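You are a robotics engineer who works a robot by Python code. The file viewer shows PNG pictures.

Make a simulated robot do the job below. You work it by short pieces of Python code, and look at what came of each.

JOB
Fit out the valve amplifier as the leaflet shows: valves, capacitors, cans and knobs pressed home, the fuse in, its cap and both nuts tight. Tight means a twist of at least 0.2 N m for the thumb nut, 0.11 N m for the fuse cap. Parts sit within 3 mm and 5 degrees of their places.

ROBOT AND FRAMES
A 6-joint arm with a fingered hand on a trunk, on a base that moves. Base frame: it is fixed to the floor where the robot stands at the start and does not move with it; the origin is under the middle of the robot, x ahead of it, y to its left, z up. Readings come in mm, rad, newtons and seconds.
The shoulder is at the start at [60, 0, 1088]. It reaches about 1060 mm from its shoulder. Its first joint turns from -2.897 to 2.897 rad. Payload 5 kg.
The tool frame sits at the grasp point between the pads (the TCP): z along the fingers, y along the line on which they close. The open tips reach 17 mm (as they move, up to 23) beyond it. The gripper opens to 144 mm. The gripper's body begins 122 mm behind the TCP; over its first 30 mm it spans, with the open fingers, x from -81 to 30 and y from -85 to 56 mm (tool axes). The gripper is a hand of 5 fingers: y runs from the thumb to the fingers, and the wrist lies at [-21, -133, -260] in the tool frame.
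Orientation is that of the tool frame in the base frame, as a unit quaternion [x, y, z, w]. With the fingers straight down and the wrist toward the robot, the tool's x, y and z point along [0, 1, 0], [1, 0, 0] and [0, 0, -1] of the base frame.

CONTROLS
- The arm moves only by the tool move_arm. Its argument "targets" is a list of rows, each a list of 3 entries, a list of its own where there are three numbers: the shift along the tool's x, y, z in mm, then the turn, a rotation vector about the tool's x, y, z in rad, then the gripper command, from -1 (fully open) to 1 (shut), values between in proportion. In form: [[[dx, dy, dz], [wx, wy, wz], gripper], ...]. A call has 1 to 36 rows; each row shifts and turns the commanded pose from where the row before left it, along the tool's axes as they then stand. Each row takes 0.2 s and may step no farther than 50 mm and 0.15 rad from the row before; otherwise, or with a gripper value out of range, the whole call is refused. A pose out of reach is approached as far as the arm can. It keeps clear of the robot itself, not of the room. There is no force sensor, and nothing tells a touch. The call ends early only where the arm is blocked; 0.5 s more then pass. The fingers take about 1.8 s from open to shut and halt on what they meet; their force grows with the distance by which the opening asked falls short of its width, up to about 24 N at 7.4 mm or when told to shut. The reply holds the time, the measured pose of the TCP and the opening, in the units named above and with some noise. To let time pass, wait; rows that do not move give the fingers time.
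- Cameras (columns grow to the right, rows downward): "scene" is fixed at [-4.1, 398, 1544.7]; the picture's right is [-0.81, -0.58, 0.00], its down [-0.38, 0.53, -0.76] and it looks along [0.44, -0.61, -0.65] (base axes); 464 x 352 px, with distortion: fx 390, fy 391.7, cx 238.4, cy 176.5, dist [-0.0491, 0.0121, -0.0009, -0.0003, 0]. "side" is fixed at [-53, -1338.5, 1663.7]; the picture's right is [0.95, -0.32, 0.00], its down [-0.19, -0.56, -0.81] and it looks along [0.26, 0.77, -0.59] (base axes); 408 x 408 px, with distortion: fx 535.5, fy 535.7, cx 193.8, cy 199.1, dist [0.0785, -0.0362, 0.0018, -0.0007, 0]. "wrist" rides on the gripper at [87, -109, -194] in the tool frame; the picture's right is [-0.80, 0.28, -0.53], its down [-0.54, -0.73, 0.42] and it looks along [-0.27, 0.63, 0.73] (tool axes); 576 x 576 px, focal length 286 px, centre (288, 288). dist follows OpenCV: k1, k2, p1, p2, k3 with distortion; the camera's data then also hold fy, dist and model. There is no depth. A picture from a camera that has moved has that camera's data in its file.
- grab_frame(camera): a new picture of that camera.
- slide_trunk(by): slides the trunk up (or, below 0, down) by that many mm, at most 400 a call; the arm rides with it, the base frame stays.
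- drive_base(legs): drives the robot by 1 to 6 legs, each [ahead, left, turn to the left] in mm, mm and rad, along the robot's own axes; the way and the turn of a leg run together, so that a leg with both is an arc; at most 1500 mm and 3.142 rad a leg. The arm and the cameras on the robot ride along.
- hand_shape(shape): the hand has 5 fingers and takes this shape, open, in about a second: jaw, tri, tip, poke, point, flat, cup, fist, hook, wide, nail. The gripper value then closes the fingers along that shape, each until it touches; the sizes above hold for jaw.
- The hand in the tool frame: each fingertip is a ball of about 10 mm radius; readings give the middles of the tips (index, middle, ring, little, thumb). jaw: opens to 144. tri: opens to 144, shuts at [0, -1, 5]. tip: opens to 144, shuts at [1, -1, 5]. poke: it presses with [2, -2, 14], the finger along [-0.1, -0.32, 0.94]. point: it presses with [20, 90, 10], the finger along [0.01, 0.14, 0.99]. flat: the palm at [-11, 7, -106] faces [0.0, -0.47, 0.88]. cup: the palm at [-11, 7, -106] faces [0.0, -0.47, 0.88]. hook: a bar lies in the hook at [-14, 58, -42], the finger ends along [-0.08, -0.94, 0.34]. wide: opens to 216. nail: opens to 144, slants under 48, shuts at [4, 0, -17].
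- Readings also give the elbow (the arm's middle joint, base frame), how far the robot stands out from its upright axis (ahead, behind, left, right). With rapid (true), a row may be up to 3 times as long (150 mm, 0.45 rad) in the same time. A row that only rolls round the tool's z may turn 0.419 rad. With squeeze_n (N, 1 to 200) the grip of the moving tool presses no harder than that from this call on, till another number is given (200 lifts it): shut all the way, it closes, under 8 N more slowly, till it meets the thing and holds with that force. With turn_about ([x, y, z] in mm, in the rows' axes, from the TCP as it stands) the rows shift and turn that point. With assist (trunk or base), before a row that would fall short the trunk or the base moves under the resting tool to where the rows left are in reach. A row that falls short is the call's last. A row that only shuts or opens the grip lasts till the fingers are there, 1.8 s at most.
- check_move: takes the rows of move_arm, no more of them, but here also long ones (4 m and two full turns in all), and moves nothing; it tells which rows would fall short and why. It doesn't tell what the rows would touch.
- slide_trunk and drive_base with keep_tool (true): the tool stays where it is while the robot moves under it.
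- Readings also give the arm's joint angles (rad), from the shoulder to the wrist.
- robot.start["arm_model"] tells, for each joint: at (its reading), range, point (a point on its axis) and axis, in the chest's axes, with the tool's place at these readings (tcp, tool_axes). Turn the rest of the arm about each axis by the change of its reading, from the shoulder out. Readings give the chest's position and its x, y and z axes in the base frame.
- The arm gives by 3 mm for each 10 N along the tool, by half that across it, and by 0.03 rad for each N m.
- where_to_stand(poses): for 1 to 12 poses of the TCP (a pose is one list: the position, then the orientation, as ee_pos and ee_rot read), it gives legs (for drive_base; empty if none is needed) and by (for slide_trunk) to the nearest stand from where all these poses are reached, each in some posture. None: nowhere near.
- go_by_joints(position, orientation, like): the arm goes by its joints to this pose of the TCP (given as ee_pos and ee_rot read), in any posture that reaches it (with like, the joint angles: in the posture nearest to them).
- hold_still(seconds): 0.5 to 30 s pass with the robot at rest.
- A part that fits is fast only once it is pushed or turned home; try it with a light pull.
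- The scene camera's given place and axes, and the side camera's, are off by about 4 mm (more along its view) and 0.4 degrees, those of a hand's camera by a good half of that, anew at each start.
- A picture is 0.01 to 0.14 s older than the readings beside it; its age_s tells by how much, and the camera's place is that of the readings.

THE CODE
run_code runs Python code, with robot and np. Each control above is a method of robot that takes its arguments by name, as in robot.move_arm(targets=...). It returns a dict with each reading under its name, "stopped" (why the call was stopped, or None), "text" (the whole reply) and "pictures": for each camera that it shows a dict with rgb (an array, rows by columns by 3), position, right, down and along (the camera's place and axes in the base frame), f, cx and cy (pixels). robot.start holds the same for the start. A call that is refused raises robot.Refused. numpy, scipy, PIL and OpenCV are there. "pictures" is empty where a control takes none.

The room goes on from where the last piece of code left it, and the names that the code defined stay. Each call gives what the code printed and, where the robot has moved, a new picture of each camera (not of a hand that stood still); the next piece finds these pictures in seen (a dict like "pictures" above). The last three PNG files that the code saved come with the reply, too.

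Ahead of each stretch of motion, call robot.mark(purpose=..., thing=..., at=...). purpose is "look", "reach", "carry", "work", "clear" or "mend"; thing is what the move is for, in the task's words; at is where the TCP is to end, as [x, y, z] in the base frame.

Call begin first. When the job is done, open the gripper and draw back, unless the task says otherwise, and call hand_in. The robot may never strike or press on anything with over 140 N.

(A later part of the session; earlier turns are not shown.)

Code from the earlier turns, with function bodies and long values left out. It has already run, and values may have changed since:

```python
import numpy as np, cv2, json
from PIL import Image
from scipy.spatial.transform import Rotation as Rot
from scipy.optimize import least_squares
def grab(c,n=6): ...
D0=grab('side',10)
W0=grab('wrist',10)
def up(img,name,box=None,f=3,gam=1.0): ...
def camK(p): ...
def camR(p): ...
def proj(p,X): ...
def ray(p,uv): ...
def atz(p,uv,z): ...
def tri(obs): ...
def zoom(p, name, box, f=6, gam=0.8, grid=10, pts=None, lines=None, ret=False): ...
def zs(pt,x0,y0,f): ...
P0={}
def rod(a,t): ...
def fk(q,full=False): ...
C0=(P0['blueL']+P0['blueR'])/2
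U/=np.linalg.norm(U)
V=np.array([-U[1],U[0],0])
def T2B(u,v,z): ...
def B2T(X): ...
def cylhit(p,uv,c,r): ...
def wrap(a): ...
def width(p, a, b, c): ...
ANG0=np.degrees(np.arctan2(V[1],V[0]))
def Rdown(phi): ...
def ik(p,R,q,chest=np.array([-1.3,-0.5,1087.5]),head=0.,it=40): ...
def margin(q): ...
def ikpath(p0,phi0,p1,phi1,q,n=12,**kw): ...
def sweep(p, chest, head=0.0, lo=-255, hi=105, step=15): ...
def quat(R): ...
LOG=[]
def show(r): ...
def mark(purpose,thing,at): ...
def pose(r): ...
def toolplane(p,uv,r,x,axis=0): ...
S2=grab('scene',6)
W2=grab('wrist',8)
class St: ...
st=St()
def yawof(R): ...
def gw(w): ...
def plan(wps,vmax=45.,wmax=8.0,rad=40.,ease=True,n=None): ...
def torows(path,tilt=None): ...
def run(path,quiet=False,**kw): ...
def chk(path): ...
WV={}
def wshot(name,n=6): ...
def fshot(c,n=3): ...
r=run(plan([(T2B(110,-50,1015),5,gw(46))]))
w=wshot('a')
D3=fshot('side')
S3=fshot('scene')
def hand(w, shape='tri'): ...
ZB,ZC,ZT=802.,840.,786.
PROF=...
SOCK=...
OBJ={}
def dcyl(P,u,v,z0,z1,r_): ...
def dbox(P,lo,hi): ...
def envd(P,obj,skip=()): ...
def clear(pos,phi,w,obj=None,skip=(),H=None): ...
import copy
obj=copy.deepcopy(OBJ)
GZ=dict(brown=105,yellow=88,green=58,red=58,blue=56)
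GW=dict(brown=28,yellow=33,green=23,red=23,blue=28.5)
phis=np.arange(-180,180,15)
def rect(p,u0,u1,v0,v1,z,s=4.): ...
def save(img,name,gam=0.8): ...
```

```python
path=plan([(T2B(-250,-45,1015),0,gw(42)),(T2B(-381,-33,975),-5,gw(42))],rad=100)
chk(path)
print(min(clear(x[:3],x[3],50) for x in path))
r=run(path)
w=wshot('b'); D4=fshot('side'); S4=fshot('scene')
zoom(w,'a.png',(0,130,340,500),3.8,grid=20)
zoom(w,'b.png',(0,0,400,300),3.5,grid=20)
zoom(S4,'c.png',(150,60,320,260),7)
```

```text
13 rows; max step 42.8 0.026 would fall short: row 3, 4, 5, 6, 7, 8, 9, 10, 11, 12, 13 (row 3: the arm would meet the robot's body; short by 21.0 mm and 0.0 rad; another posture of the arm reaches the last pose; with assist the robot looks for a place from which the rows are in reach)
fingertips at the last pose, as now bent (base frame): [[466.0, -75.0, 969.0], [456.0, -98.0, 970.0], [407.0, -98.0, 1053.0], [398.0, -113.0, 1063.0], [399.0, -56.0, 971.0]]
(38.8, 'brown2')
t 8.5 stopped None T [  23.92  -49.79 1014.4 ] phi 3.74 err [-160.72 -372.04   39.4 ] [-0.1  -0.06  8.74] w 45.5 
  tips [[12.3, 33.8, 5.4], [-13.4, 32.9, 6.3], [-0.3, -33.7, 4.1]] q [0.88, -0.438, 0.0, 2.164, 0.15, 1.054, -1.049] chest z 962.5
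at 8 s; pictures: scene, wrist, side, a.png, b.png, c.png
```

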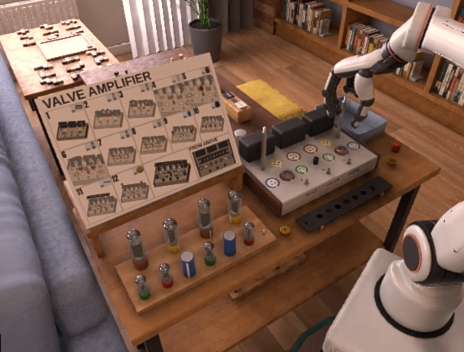

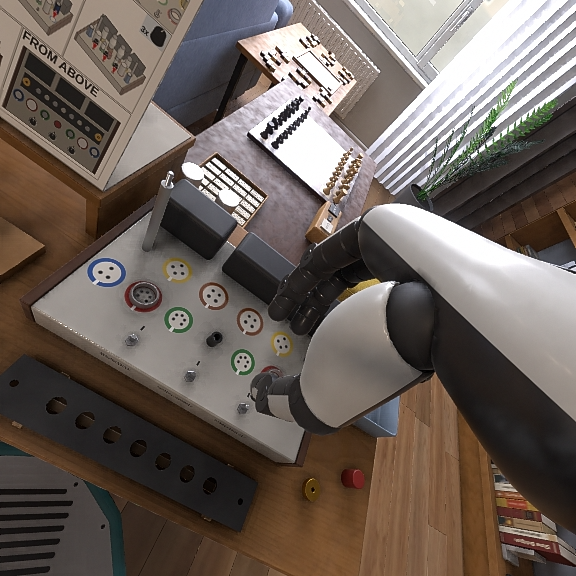

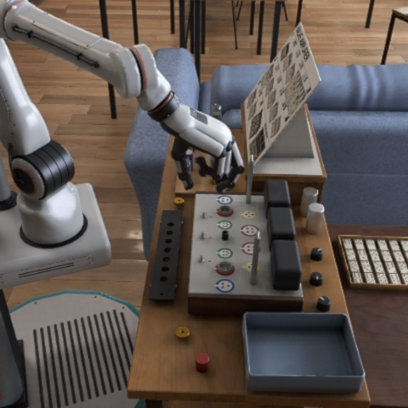

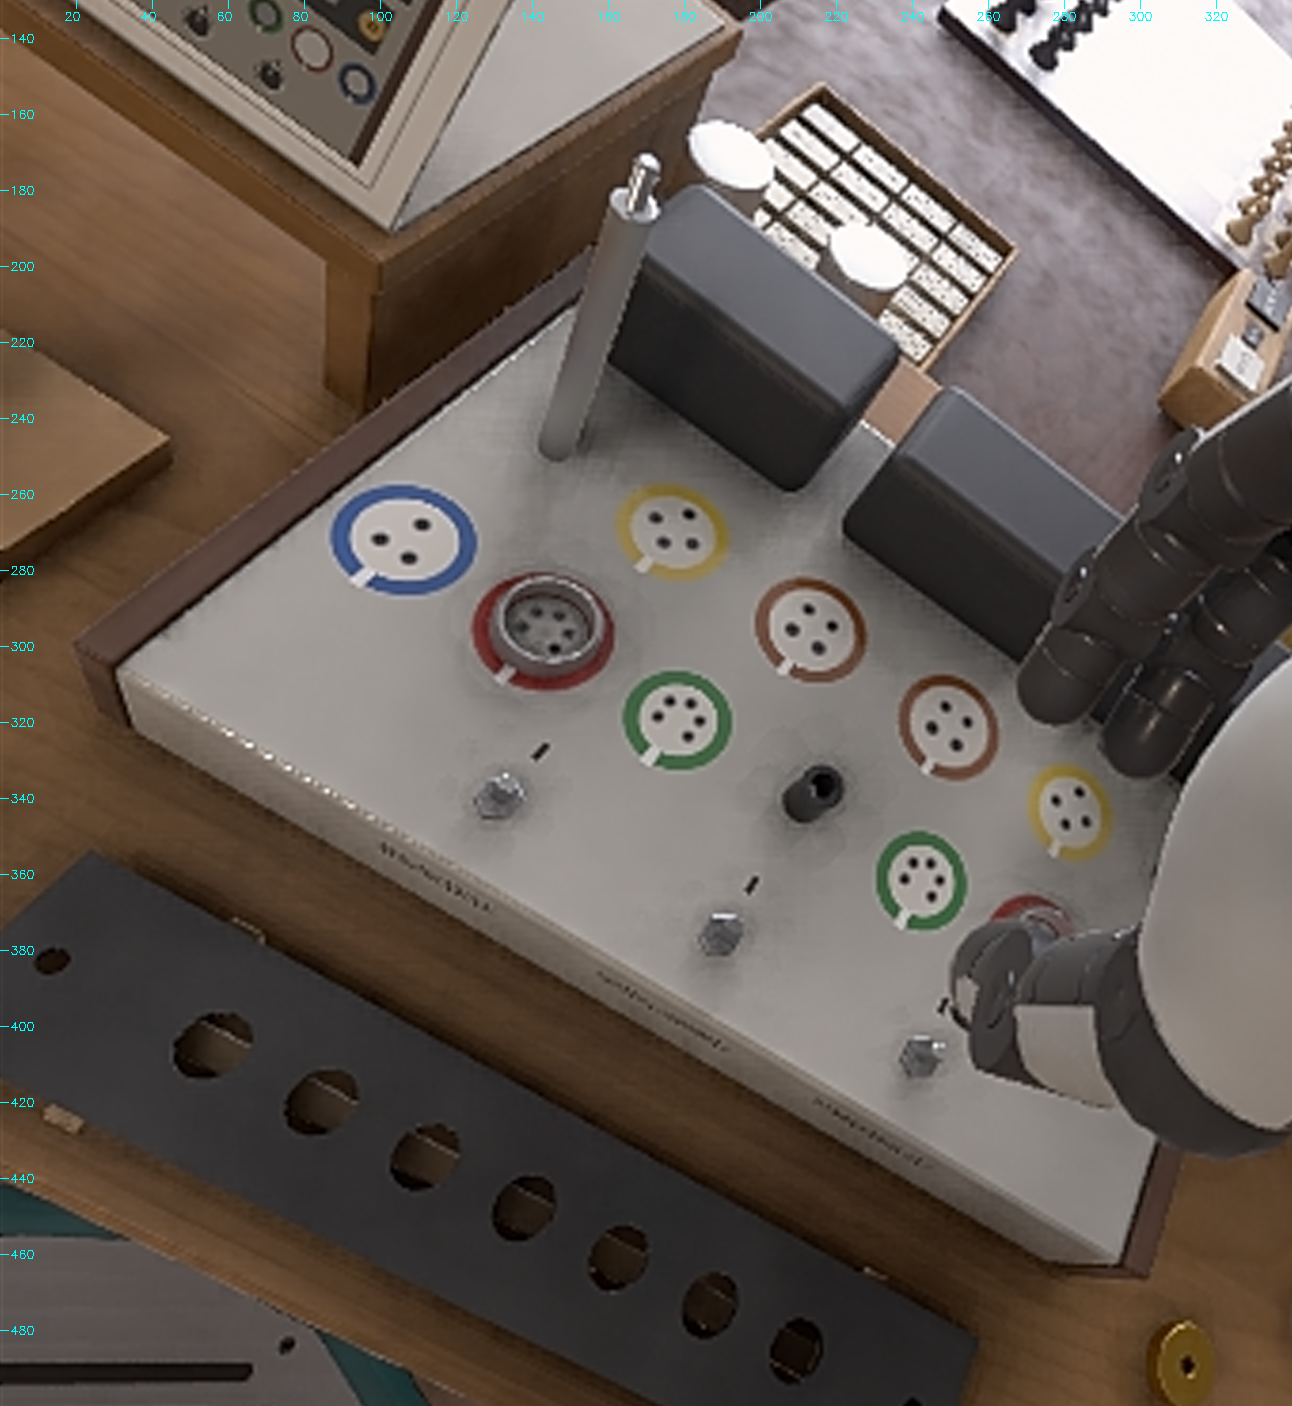

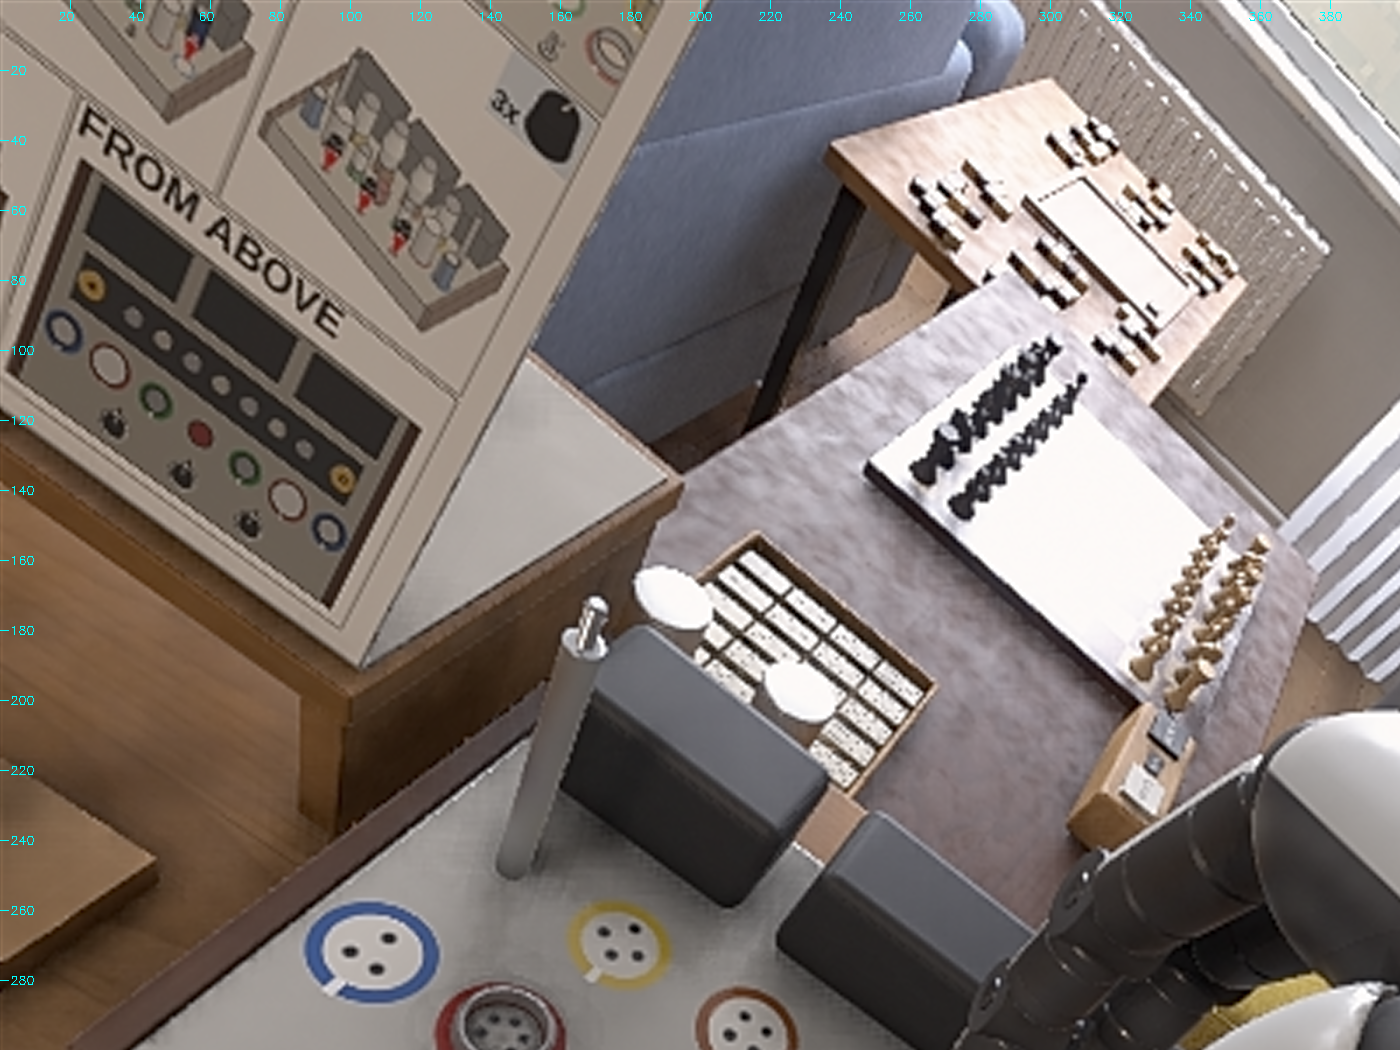

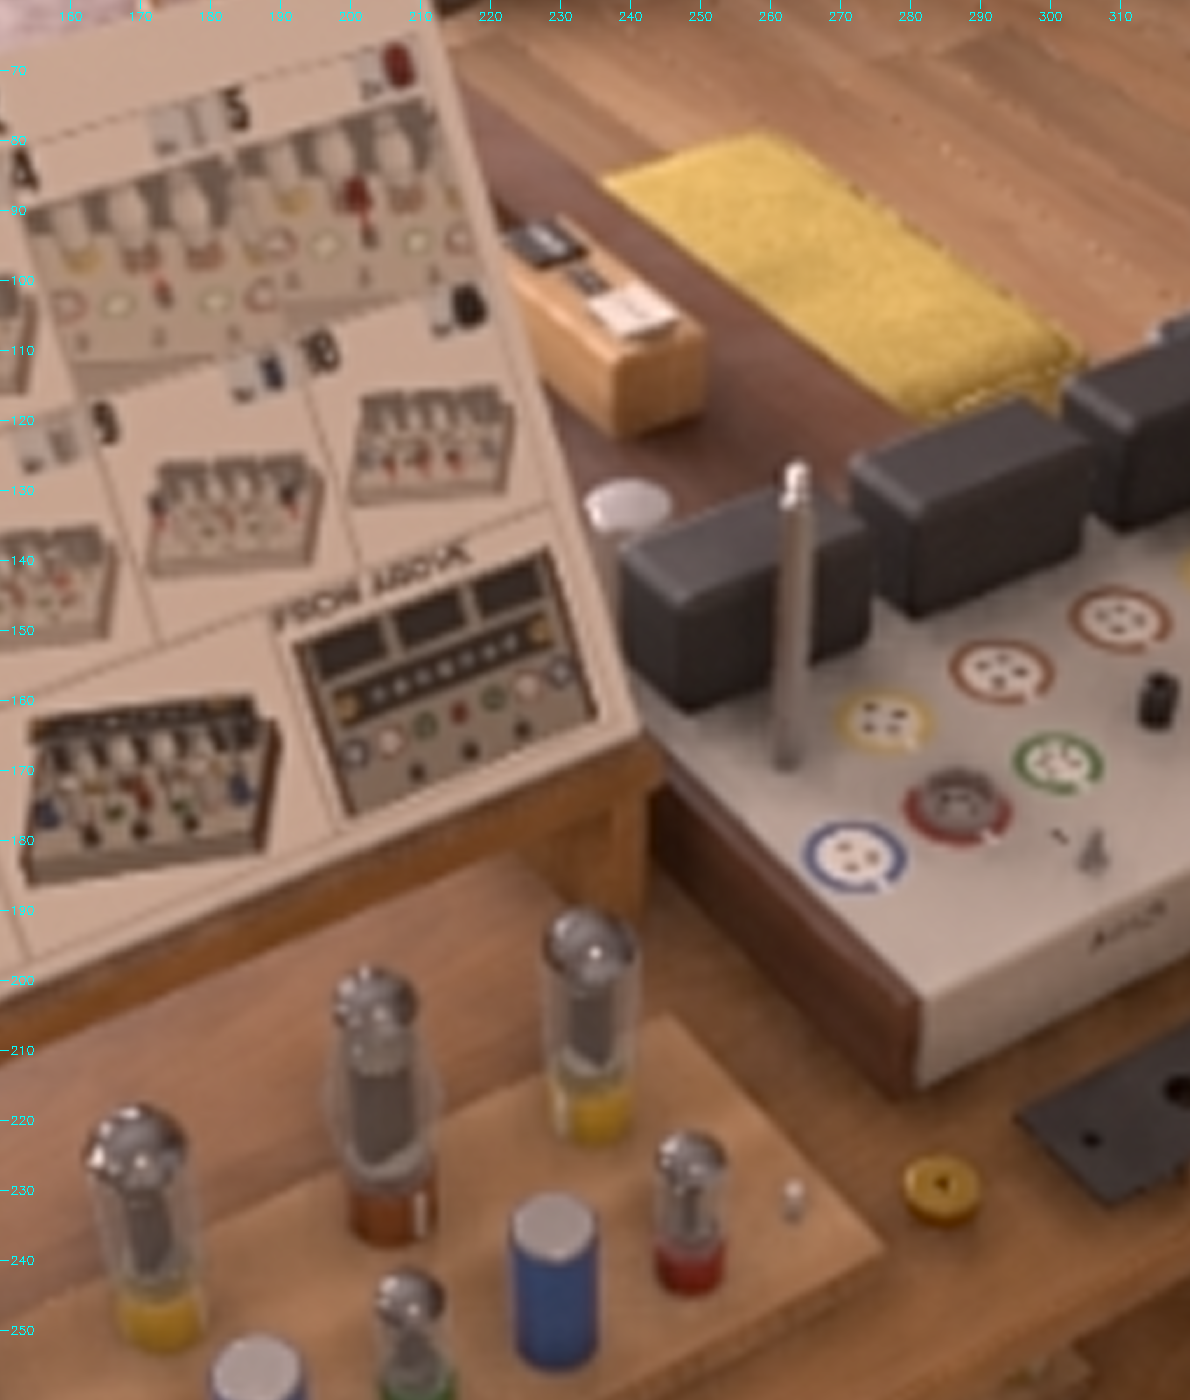

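```python
print(r['text'])
import re
def cmdpose():
    # commanded pose from check_move's fingertip report
    tips=np.array(st.r['fingertips']); A=[];B=[]
    for d in ([0,0,0],[900,0,0],[-900,0,0],[0,900,0],[0,-900,0]):
        t=robot.check_move(targets=[[d,[0,0,0],st.g]])['text']
        A.append(tips+d); B.append(np.array(json.loads(t[t.index('[['):t.index(']]')+2])))
    A=np.vstack(A);B=np.vstack(B)
    R=Rot.align_vectors(B-B.mean(0),A-A.mean(0))[0].as_matrix(); t=B.mean(0)-R@A.mean(0)
    return t,R,np.abs(A@R.T+t-B).max()
t,R,e=cmdpose(); pm,Rm=pose(r); print(t,pm,e,np.degrees(Rot.from_matrix(Rm@R.T).as_rotvec()),yawof(R),np.degrees(Rot.from_matrix(R@Rdown(yawof(R)).T).as_rotvec()))
print(robot.check_move(targets=[[[0,0,0],[0,0,0],st.g]]))
```

```text
time_s: 8.5
ee_pos: [271.4, -445.1, 1014.4]
ee_rot: [0.805, 0.593, 0.0, 0.001]
grip_width: 45.5
shape: tri
fingertips: [[12.3, 33.8, 5.4], [-13.4, 32.9, 6.3], [-34.9, -10.1, -79.3], [-52.1, -12.0, -88.4], [-0.3, -33.7, 4.1]]
joint angles: [0.88, -0.438, 0.0, 2.164, 0.15, 1.054, -1.049]
elbow: [-123.8, -105.4, 1298.9]
out of reach, approached as far as the arm can: row 3 (row 3: the arm would meet the robot's body; short by 22.0 mm and 0.0 rad)
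joints allow a turn about the tool's z of: [0.0, -1.571]
trunk travel left (down, up): [-372.0, 218.0]
robot x, y, heading: [-109.3, -195.0, -0.005]
stands out: [464.0, 319.0, 319.0, 342.0]
chest position: [-110.4, -195.1, 962.5]
chest axes: [[1.0, -0.0042, 0.0], [0.0042, 1.0, 0.0], [0.0, 0.0, 1.0]]
[ 271.51 -444.5  1015.02] [ 271.4 -445.1 1014.4] 0.9747011968529478 [-0.09 -0.07 -0.15] 3.8954868607698074 [ 0. -0. -0.]
{'stopped': None, 'text': 'every row is in reach\nfingertips at the last pose, as now bent (base frame): [[307.0, -443.0, 1010.0], [299.0, -467.0, 1009.0], [252.0, -475.0, 1094.0], [245.0, -491.0, 1103.0], [239.0, -435.0, 1011.0]]', 'every row is in reach': '', 'fingertips at the last pose, as now bent (base frame)': [[307.0, -443.0, 1010.0], [299.0, -467.0, 1009.0], [252.0, -475.0, 1094.0], [245.0, -491.0, 1103.0], [239.0, -435.0, 1011.0]], 'pictures': {}}
at 8 s; pictures: scene, wrist, side
```

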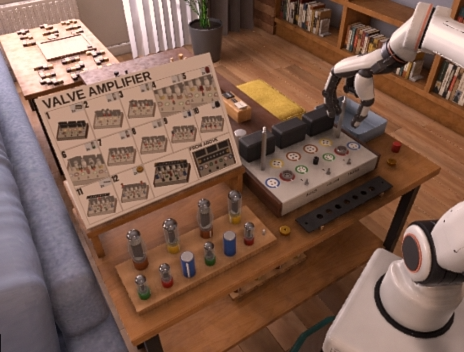

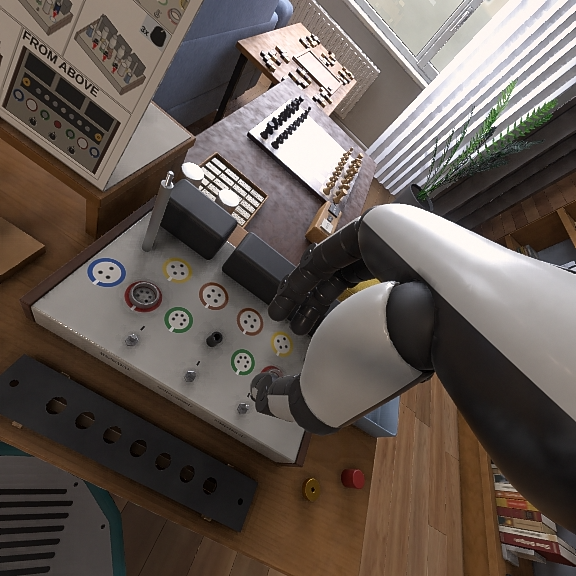

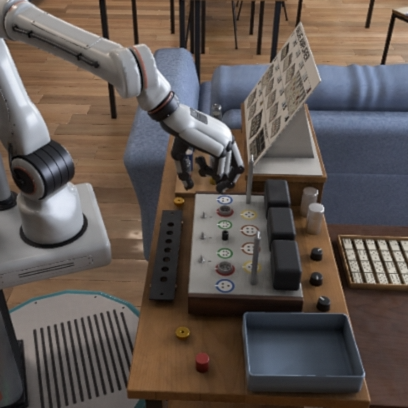

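```python
def resync():
    t,R,e=cmdpose(); st.p=t; st.phi=st.phi+wrap(yawof(R)-st.phi); st.R=R
    print('cmd',B2T(t),st.phi,e)
st.phi=4.0; st.g=gw(42); resync(); st.R=Rdown(st.phi)
def chest(): return np.array(st.r['chest position']),np.arctan2(st.r['chest axes'][0][1],st.r['chest axes'][0][0])
def qpath(path,q=None,ch=None):
    c,h=chest() if ch is None else ch
    q=np.array(st.r['joint angles']) if q is None else q; out=[]
    for x in path:
        q,e=ik(x[:3],Rdown(x[3]),q,c,h); out.append(q)
    return np.array(out)
c,h=chest()
for az in (-50,-35,-20,-5,10,25,40):
    # far point first, then radially inward, hand yaw radial
    d=np.array([np.cos(np.radians(az)),np.sin(np.radians(az)),0]); sh=c+[60,0,0]; sh[2]=1000
    ph=az-ANG0
    path=[np.r_[st.p+V*150,st.phi,st.g]]
    for a in np.linspace(-35,az,4): path.append(np.r_[sh+560*np.array([np.cos(np.radians(a)),np.sin(np.radians(a)),0]),a-ANG0,st.g])
    for rr in np.arange(540,300,-10): path.append(np.r_[sh+rr*d,ph,st.g])
    txt=robot.check_move(targets=torows(path)[0])['text']; Q=qpath(path)
    m=re.search(r'row (\d+)',txt)
    i=int(m.group(1))-1 if m else -1
    print(az,i,Q[i-1],np.linalg.norm((path[i-1][:3]-sh)),txt[txt.find('('):][:70])
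```

```text
cmd [  23.32  -49.9  1015.02] 3.8954868607698074 0.9747011968529478
-50 17 [ 0.95 -0.43  0.    2.2  -0.15  0.86 -0.34] 430.0 (row 18: the arm would meet the robot's body; short by 9.0 mm and 0.0 
-35 16 [ 0.68 -0.4   0.    2.17 -0.15  0.85 -0.33] 439.99999999999994 (row 17: the arm would meet the robot's body; short by 5.0 mm and 0.0 
-20 21 [ 0.43 -0.56  0.    2.28 -0.16  0.91 -0.36] 390.0 (row 22: the arm would meet the robot's body; short by 8.0 mm and 0.0 
-5 20 [ 0.17 -0.53  0.    2.26 -0.16  0.89 -0.35] 399.99999999999994 (row 21: the arm would meet the robot's body; short by 7.0 mm and 0.0 
10 20 [-0.1  -0.53  0.    2.26 -0.16  0.89 -0.35] 400.0 (row 21: the arm would meet the robot's body; short by 10.0 mm and 0.0
25 21 [-0.36 -0.56  0.    2.28 -0.17  0.91 -0.36] 389.99999999999994 (row 22: the arm would meet the robot's body; short by 11.0 mm and 0.0
40 22 [-0.62 -0.59  0.    2.3  -0.17  0.92 -0.36] 379.99999999999994 (row 23: the arm would meet the robot's body; short by 10.0 mm and 0.0
at 8 s; pictures: scene, wrist, side
```

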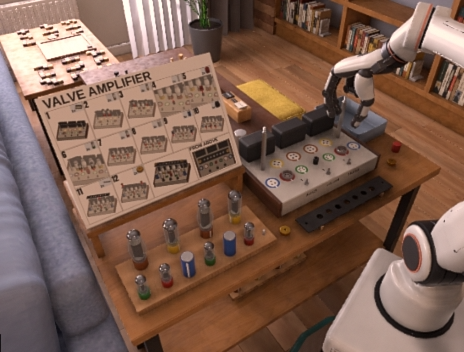

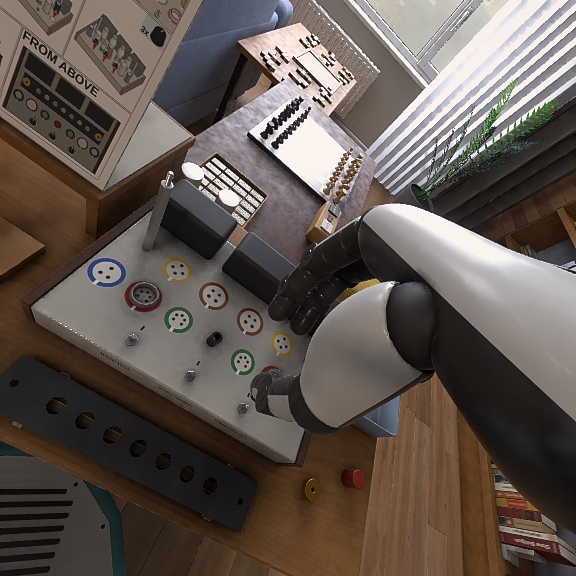

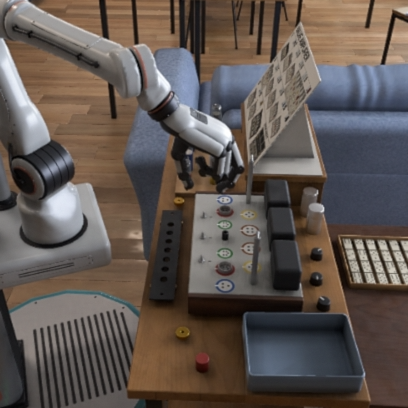

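```python
def P7(u,v,z,phi): return [float(x) for x in list(T2B(u,v,z))+list(quat(Rdown(phi)))]
print(robot.where_to_stand(poses=[P7(-80,520,900,0)])['text'])
print(robot.where_to_stand(poses=[P7(-80,-136,800,0),P7(-200,-123,800,0),P7(-550,-33,900,0),P7(80,-136,800,0),P7(-80,-50,1015,0)])['text'])
print(robot.where_to_stand(poses=[P7(-80,-200,800,0),P7(-200,-200,800,0),P7(-550,-200,800,0),P7(80,-200,800,0),P7(-380,-200,800,0),P7(200,-200,800,0),P7(-80,-200,1000,0),P7(-280,-200,1000,0)])['text'])
def marg2(q): return min(margin(q)-0.08,q[1]+(0.38 if q[0]>0.5 else 0.5))
for ch in ([-175,-170,962],[-175,-195,962],[-175,-195,1000]):
    print('chest',ch,B2T(np.array(ch,float)))
    for name,p in [('pass',T2B(-80,-40,1010)),('chassis',T2B(0,0,900)),('blueR',T2B(157,0,890)),('nutR',T2B(147,60,975)),('brown1',T2B(-553,-33,900)),('green1',T2B(-578,-110,860)),('green2',T2B(-415,-110,860)),('red2',T2B(-307,-110,860)),('nutL',T2B(-206,-123,800)),('shaft',T2B(-80,-52,860)),('plate',T2B(0,-136,800)),('knob3',T2B(156,213,800)),('cap',T2B(323,-43,805))]:
        o=sweep(p,np.array(ch,float)); ok=[ph for ph in sorted(o) if marg2(o[ph][0])>0 and o[ph][1]<1]
        gaps=[(a,b) for a,b in zip(ok[:-1],ok[1:]) if b-a>5]
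        print(' ',name,ok[0],ok[-1],gaps,end=';')
    print()
```

```text
legs: [[225.0, -75.0, 0.0]]
by: 200.0
legs: [[-75.0, 150.0, 0.0]]
by: 0.0
legs: [[-150.0, 150.0, 0.0]]
by: 0.0
chest [-175, -170, 962] [ -73.03 -565.11  962.  ]
  pass -145 105 [];  chassis -230 100 [];  blueR -250 85 [(-230, -190)];  nutR -145 85 [];  brown1 -80 150 [];  green1 -175 160 [(-175, -95)];  green2 -180 150 [];  red2 -185 140 [];  nutL -195 125 [(-35, 50)];  shaft -215 110 [];  plate -225 95 [(-75, 25)];  knob3 -110 55 [];  cap -195 70 [];
chest [-175, -195, 962] [ -49.69 -556.16  962.  ]
  pass -225 110 [(-215, -145)];  chassis -230 105 [];  blueR -245 85 [];  nutR -150 85 [];  brown1 -75 150 [];  green1 -85 165 [];  green2 -175 155 [];  red2 -185 145 [];  nutL -190 130 [(-35, 55)];  shaft -215 110 [];  plate -220 100 [(-75, 35)];  knob3 -115 60 [];  cap -255 75 [];
chest [-175, -195, 1000] [ -49.69 -556.16 1000.  ]
  pass -225 110 [];  chassis -225 105 [];  blueR -245 90 [];  nutR -155 90 [];  brown1 -80 155 [];  green1 -95 165 [];  green2 -175 155 [];  red2 -180 145 [];  nutL -190 130 [(-35, 60)];  shaft -210 115 [];  plate -220 95 [(-80, 40)];  knob3 -115 65 [];  cap -255 75 [];
at 8 s; pictures: scene, wrist, side
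```

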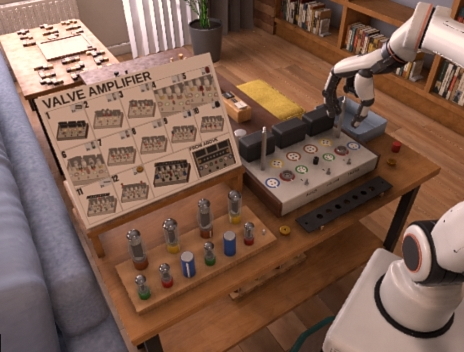

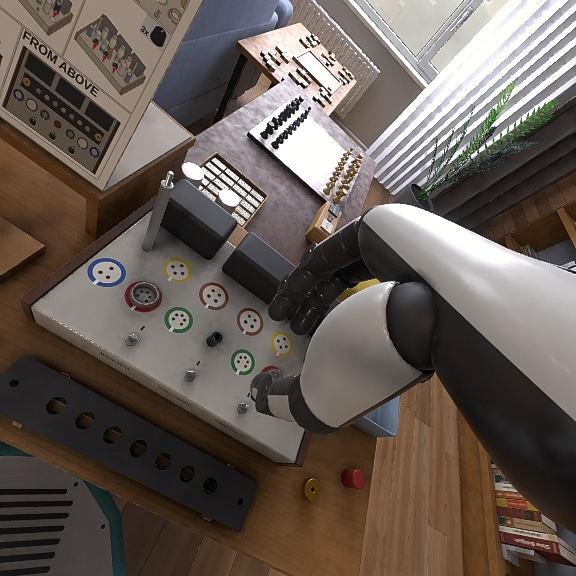

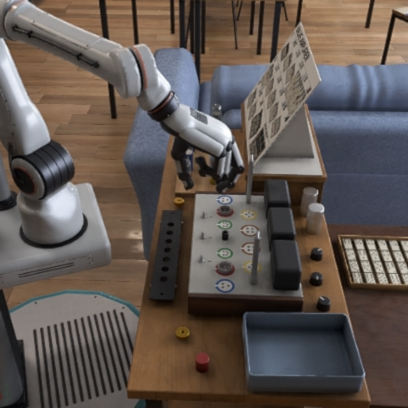

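```python
mark('reach','brown valve',T2B(-380,-33,903))
r=robot.drive_base(legs=[[-62,5,0]],keep_tool=True); LOG.append(r); st.r=r; show(r)
resync(); print(np.degrees(Rot.from_matrix(st.R@Rdown(st.phi).T).as_rotvec()))
def ok(path):
    rows,_,_=torows(path)
    if len(rows)>36:
        idx=np.unique(np.round(np.linspace(0,len(path)-1,36)).astype(int)); rows,_,_=torows([path[i] for i in idx])
    t=robot.check_move(targets=rows)['text']
    if not t.startswith('every row'): print('CHECK:',t); return False
    return True
def go(path,**kw):
    assert ok(path),'not in reach'
    r=run(path,**kw)
    if 'out of reach' in r['text'] or r['stopped']:
        print('SHORT',r['text']); resync(); raise RuntimeError('move ended early')
    return r
path=plan([(T2B(-250,-40,1015),0,gw(42)),(T2B(-383,-33,975),-5,gw(42))],rad=100)
print(min(clear(x[:3],x[3],50) for x in path))
r=go(path)
w=wshot('c'); D5=fshot('side'); S5=fshot('scene')
zoom(w,'a.png',(0,200,340,560),3.8,grid=20)
zoom(w,'b.png',(0,0,400,300),3.5,grid=20)
zoom(S5,'c.png',(150,60,320,260),7)
```

```text
stopped None; time_s 10.4; ee_pos [272.4, -442.7, 1015.4]; grip_width 45.7; fingertips [[12.3, 33.8, 5.4], [-13.4, 32.9, 6.3], [-34.9, -10.1, -79.3], [-52.1, -12.0, -88.4], [-0.3, -33.7, 4.1]]; joint angles [0.752, -0.298, 0.0, 2.054, 0.113, 0.965, -0.885]; chest position [-171.6, -189.6, 962.9]; robot x, y, heading [-170.1, -188.8, -0.002]; 
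cmd [  22.43  -50.28 1015.57] 3.7584585033093276 1.0092714428506042
[ 0.1  0.  -0. ]
(38.5, 'brown2')
t 13.6 stopped None T [-383.37  -32.    975.9 ] phi -5.10 err [ 1.07 -0.01  0.9 ] [-0.16  0.04 -0.1 ] w 42.5 
  tips [[12.0, 31.5, 5.4], [-12.2, 30.7, 5.3], [-0.5, -31.8, 4.1]] q [-0.367, 0.002, 0.0, 1.862, -0.881, 1.049, 0.826] chest z 961.7
at 14 s; pictures: scene, wrist, side, a.png, b.png, c.png
```

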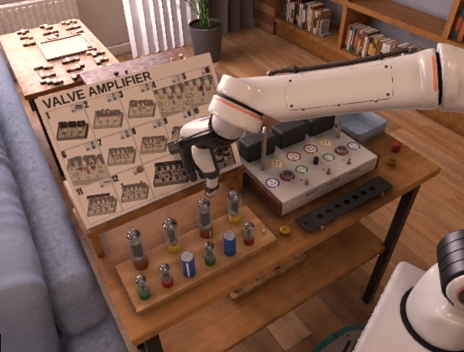

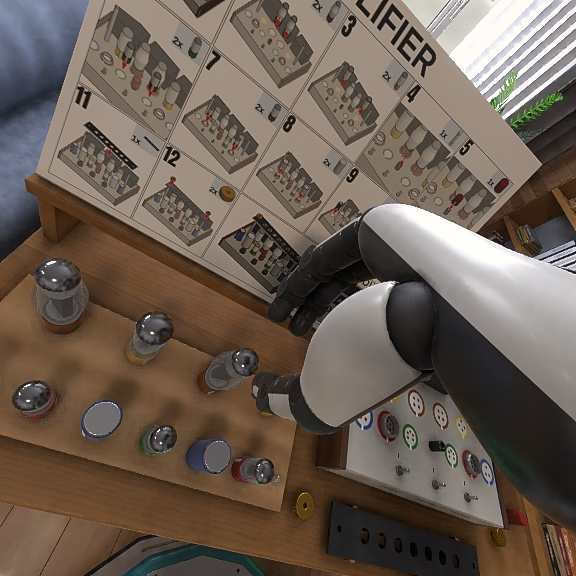

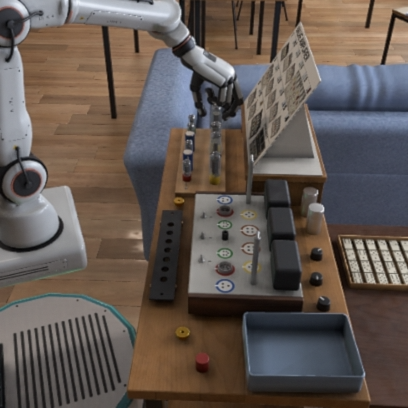

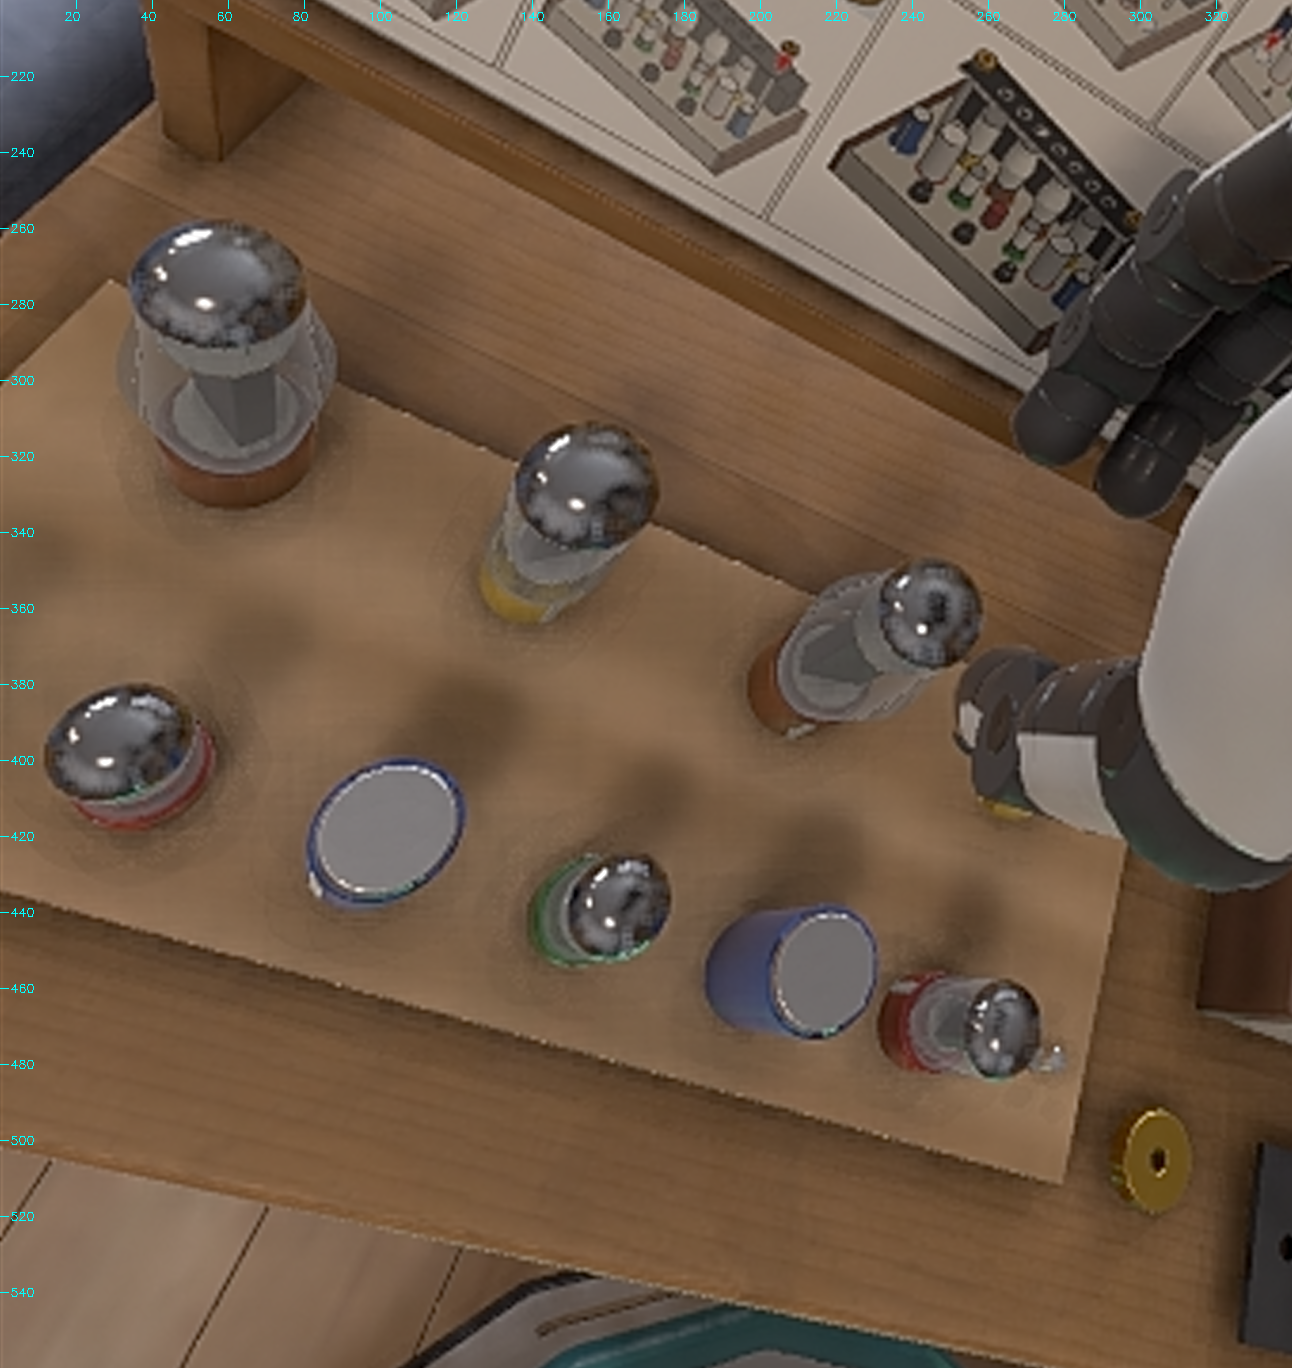

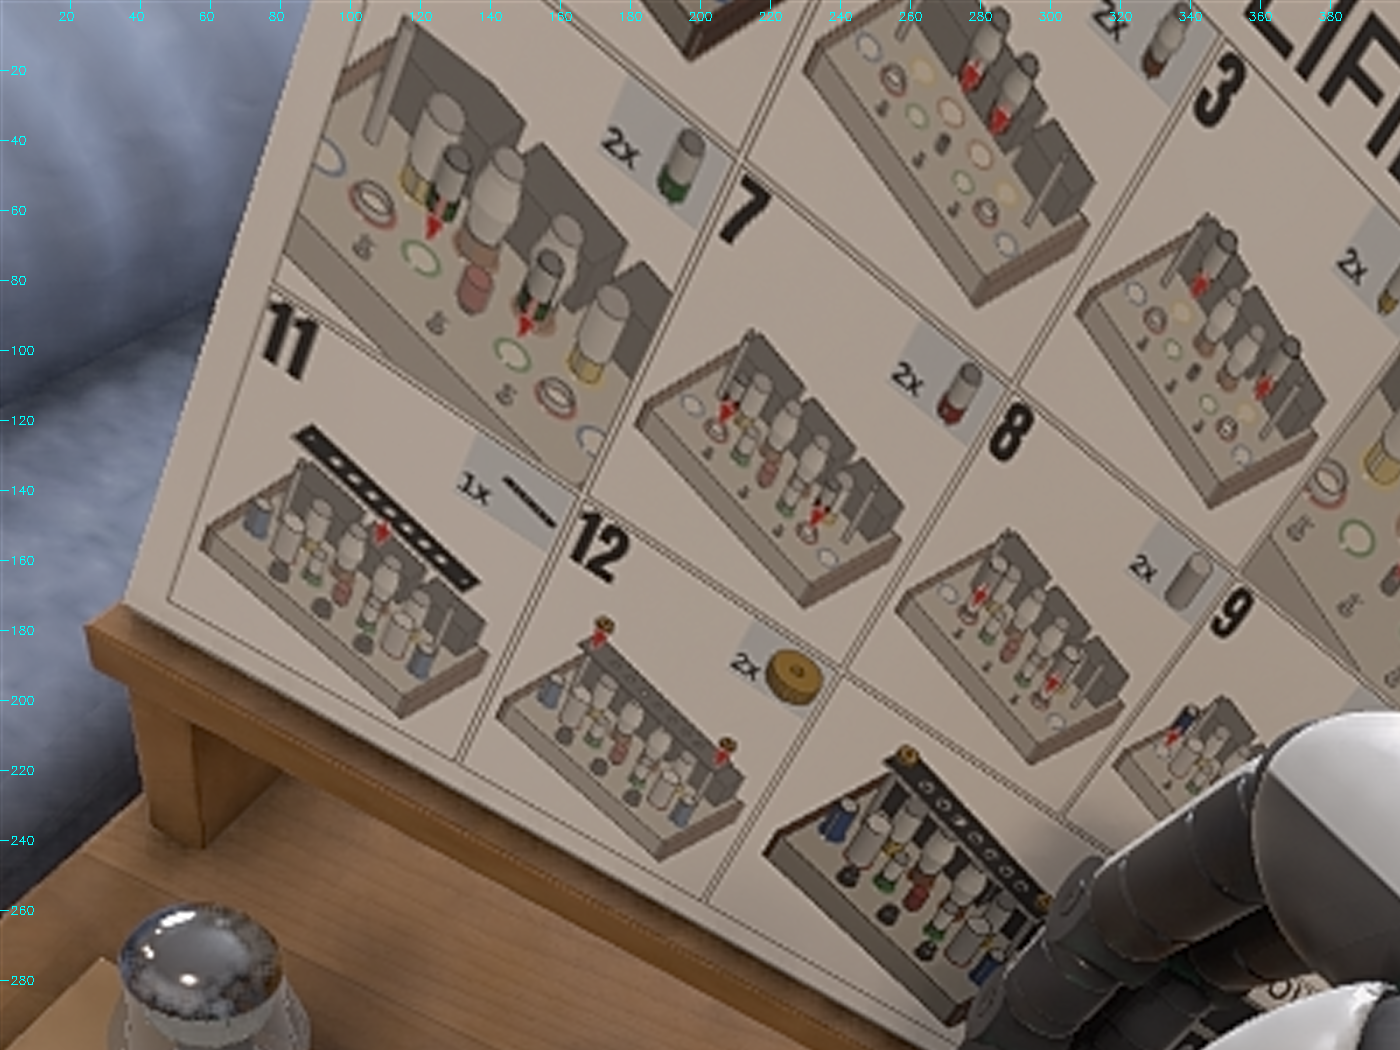

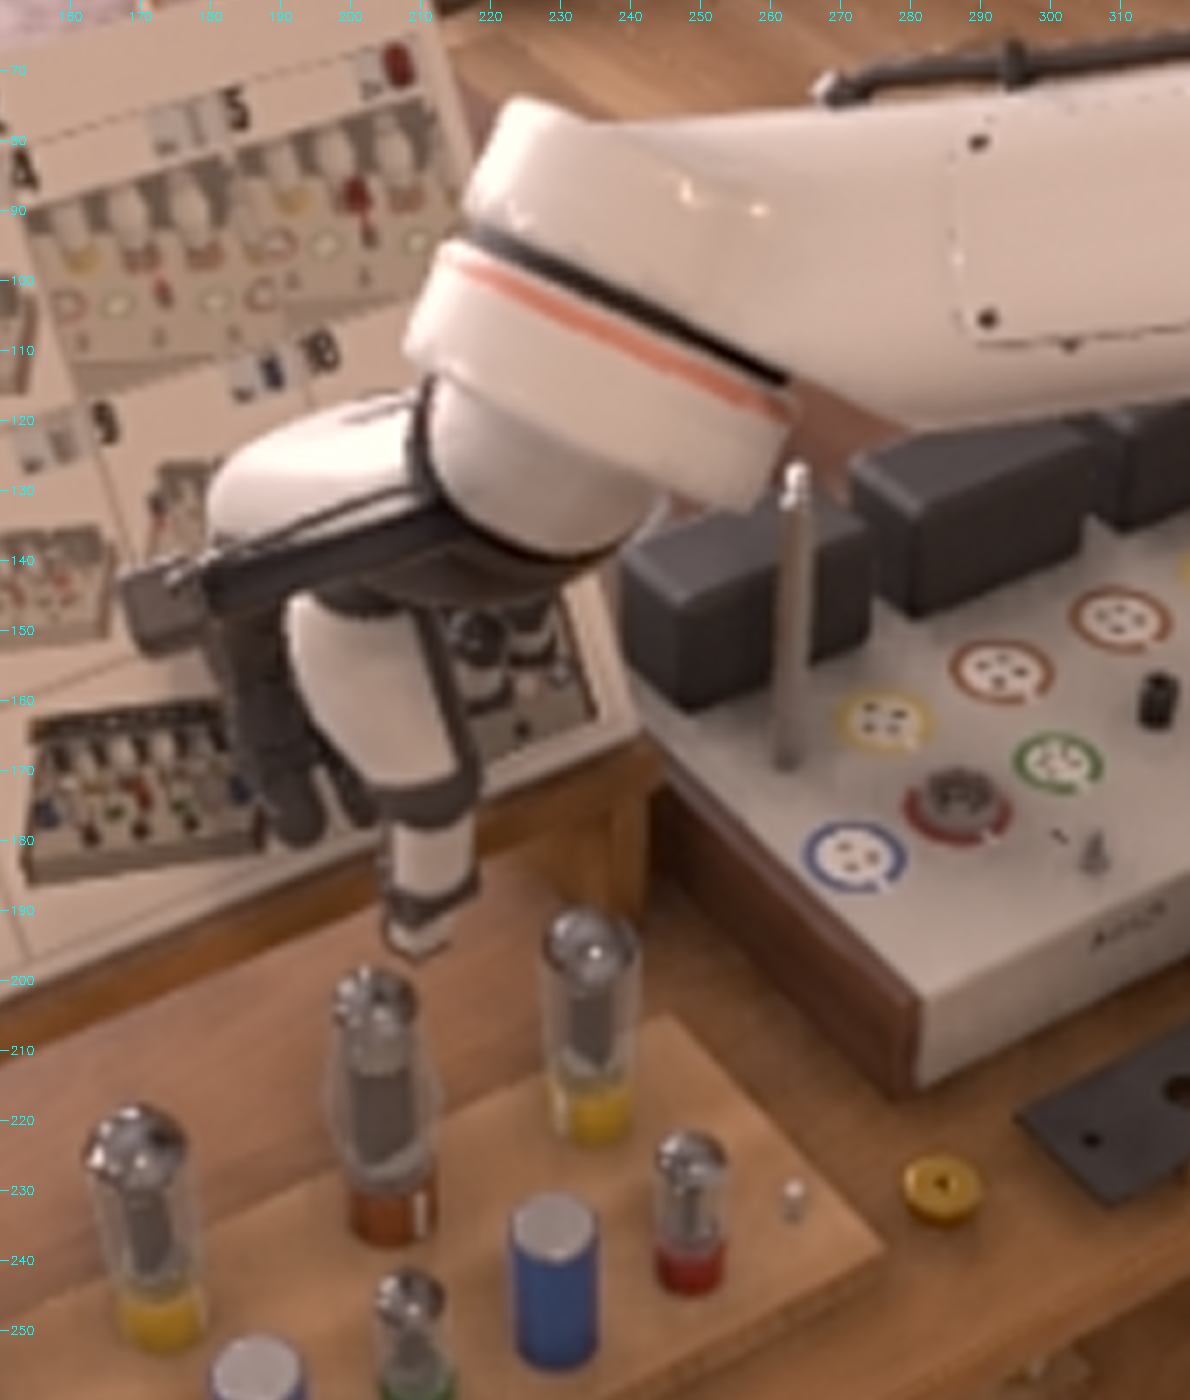

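```python
from scipy.ndimage import gaussian_filter
SG=dict(blue=(19.8,15.2,[(0,7.2),(-5,-4.8),(5,-4.8)]),green=(18,13.5,[(0,7),(-6,3.5),(6,3.5),(-6,-3.5),(6,-3.5)]),yellow=(20,15.4,[(0,9.7),(-8,0),(8,0),(0,-6.5)]),brown=(22,17.4,[(-5.5,6),(5.5,6),(-6,-5.5),(6,-5.5)]))
SOCK.update(blueL=(-155,0),blueR=(155,0),yellowL=(-95,60),yellowR=(95,60),brownL=(-33,60),brownR=(33,60),shaftL=(-80,-53),shaftM=(0,-53),shaftR=(80,-53))
def sm(x,w): return np.clip(0.5+x/w,0,1)
def psf(p): return 0.85 if 'dist' in p else 0.45
def lin(img): return (np.clip(img,0,255)/255.)**2.2
def fit_flat(p,cen,Rmax,basis,guess=None,ss=3,search=0,ret=False):
    """flat horizontal pattern centred at cen (base); returns pixel of its centre and rms"""
    cen=np.array(cen,float)
    if guess is not None: cen=atz(p,guess,cen[2])
    best=None
    for rep in range(2):
        ring=proj(p,cen+np.array([[np.cos(a),np.sin(a),0] for a in np.linspace(0,6.28,24)])*(Rmax+search))
        x0,y0=np.floor(ring.min(0)).astype(int)-3; x1,y1=np.ceil(ring.max(0)).astype(int)+4
        H,Wd=p['rgb'].shape[:2]
        if x0<0 or y0<0 or x1>Wd or y1>H: return None
        xs=x0-0.5+(np.arange((x1-x0)*ss)+0.5)/ss; ys=y0-0.5+(np.arange((y1-y0)*ss)+0.5)/ss
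        XX,YY=np.meshgrid(xs,ys); Pw=atz(p,np.c_[XX.ravel(),YY.ravel()],cen[2])-cen
        uu=(Pw@U).reshape(XX.shape); vv=(Pw@V).reshape(XX.shape)
        img=p['rgb'][y0:y1,x0:x1].astype(float)
        def ds(a): return gaussian_filter(a,psf(p)*ss).reshape(y1-y0,ss,x1-x0,ss).mean((1,3))
        u1,v1=ds(uu),ds(vv); wpx=np.abs(np.diff(uu,axis=1)).mean()+np.abs(np.diff(uu,axis=0)).mean()
        def res(d,m=None):
            if m is None: m=np.hypot(u1-d[0],v1-d[1])<Rmax
            B=[ds(b)[m] for b in basis(uu-d[0],vv-d[1],wpx)]
            A=np.stack([np.ones(m.sum()),u1[m],v1[m]]+B,1); y=img[m]
            return (A@np.linalg.lstsq(A,y,rcond=None)[0]-y).ravel(),y.std(0).mean()
        d0=np.zeros(2)
        if search and rep==0:
            g=np.arange(-search,search+.1,2.); cand=[(a,b) for a in g for b in g]
            sc=[]
            for c_ in cand:
                e,s_=res(c_); sc.append(e.std()/s_)
            d0=np.array(cand[int(np.argmin(sc))])
        m=np.hypot(u1-d0[0],v1-d0[1])<Rmax
        o=least_squares(lambda d:res(d+d0-10,m)[0],[10.,10.],diff_step=0.01,loss='soft_l1',f_scale=6)
        d=o.x+d0-10; cen=cen+d[0]*U+d[1]*V; e,s_=res(d,m); search=0
    return proj(p,cen)[0],e.std()/s_
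def sockbasis(ty):
    Ro,Ri,holes=SG[ty]
    def b(u,v,w):
        r_=np.hypot(u,v); notch=sm(1.9-abs(u),w)*sm(-v-Ri+1,w)*sm(v+Ro+2,w)
        return [sm(Ro-r_,w)*(1-notch),sm(Ri-r_,w)*(1-notch),notch,sum(sm(2.4-np.hypot(u-a,v-c),w) for a,c in holes)]
    return b
SN=['blueL','greenL','greenR','blueR','yellowL','brownL','brownR','yellowR']
VIEWS=dict(S=S2,D=D0,**WV)
OBS={}
for vn,p in VIEWS.items():
    for k in SN:
        o=fit_flat(p,T2B(*SOCK[k],840),SG[k[:-1]][0]+3,sockbasis(k[:-1]),search=8)
        if o is not None:
            print(vn,k,o[0],round(o[1],2),B2T(atz(p,o[0],840))[:2]-SOCK[k])
            OBS[(vn,k)]=o
```

```text
S blueL [272.01 182.29] 0.36 [1.5  0.42]
S greenL [301.06 168.89] 0.35 [1.44 0.53]
S greenR [328.21 156.65] 0.3 [ 0.89 -0.38]
S blueR [353.04 145.33] 0.31 [ 0.69 -0.92]
S yellowL [276.28 162.98] 0.37 [1.97 0.08]
S brownL [293.02 155.76] 0.31 [ 1.78 -0.23]
S brownR [309.96 148.43] 0.35 [ 1.52 -0.47]
S yellowR [325.17 141.71] 0.33 [ 1.91 -0.16]
D blueL [224.42 199.41] 0.29 [2.35 1.68]
D greenL [224.53 224.27] 0.28 [2.31 1.35]
D greenR [224.54 252.79] 0.23 [2.17 0.76]
D blueR [224.65 285.31] 0.25 [2.13 0.32]
D yellowL [248.45 214.12] 0.3 [2.25 1.47]
D brownL [249.36 229.95] 0.65 [2.57 1.03]
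D brownR [250.25 247.99] 0.63 [2.06 0.22]
D yellowR [246.84 264.53] 0.61 [-4.12 -9.89]
w0 blueL [219.89 177.76] 0.34 [-7.36  4.22]
w0 greenL [250.31 214.39] 0.35 [-6.8   3.84]
w0 greenR [280.72 251.13] 0.36 [-6.26  3.17]
w0 blueR [310.52 289.52] 0.51 [-2.35 -2.35]
w0 yellowL [255.04 192.08] 0.33 [-6.99  4.82]
w0 brownL [272.06 212.75] 0.33 [-6.66  4.34]
w0 brownR [290.22 234.66] 0.33 [-6.19  4.13]
w0 yellowR [307.49 254.95] 0.62 [-5.69  5.22]
w2 blueL [179.58  38.52] 0.38 [-9.01  2.25]
w2 greenL [214.44  80.61] 0.37 [-8.55  1.79]
w2 greenR [249.32 122.75] 0.31 [-8.05  1.28]
w2 blueR [283.48 164.08] 0.34 [-7.7  0.6]
w2 yellowL [222.07  64.51] 0.38 [-8.78  2.72]
w2 brownL [241.42  88.1 ] 0.37 [-8.25  2.05]
w2 brownR [261.94 112.93] 0.33 [-8.1   1.78]
w2 yellowR [281.21 136.1 ] 0.44 [-8.    1.88]
a blueL [ 46.62 223.94] 0.21 [-5.55  0.95]
a greenL [123.56 277.77] 0.31 [-5.42  0.35]
a greenR [192.37 325.93] 0.31 [-5.31 -0.29]
a blueR [253.07 368.46] 0.44 [-5.4  -0.97]
a yellowL [127.94 229.49] 0.25 [-5.2   0.85]
a brownL [166.68 258.34] 0.27 [-5.06  0.36]
a brownR [205.25 286.98] 0.27 [-5.03 -0.03]
a yellowR [239.26 312.18] 0.25 [-4.97 -0.33]
b blueL [106.68 271.76] 0.29 [-6.66  2.44]
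b greenL [178.59 319.16] 0.32 [-6.52  2.  ]
b greenR [242.6  361.48] 0.31 [-6.42  1.39]
b blueR [315.07 395.34] 0.86 [18.44 19.57]
b yellowL [177.27 269.69] 0.26 [-6.29  2.45]
b brownL [213.73 295.47] 0.28 [-6.12  2.02]
b brownR [249.9  320.96] 0.24 [-6.11  1.68]
b yellowR [281.75 343.39] 0.28 [-5.98  1.39]
c blueL [371.07 423.47] 0.81 [ 8.89 -6.54]
c greenL [409.88 435.89] 0.29 [-8.64  0.71]
c greenR [450.93 454.92] 0.43 [-9.03  0.05]
c blueR [486.44 471.41] 0.36 [-9.47 -0.66]
c yellowL [391.41 385.17] 0.77 [-6.94  8.29]
c brownL [415.87 402.17] 0.29 [-7.98  0.69]
c brownR [440.17 414.93] 0.33 [-8.22  0.23]
c yellowR [461.34 426.01] 0.4 [-8.19 -0.12]
at 14 s; pictures: none, as the robot has not moved
```

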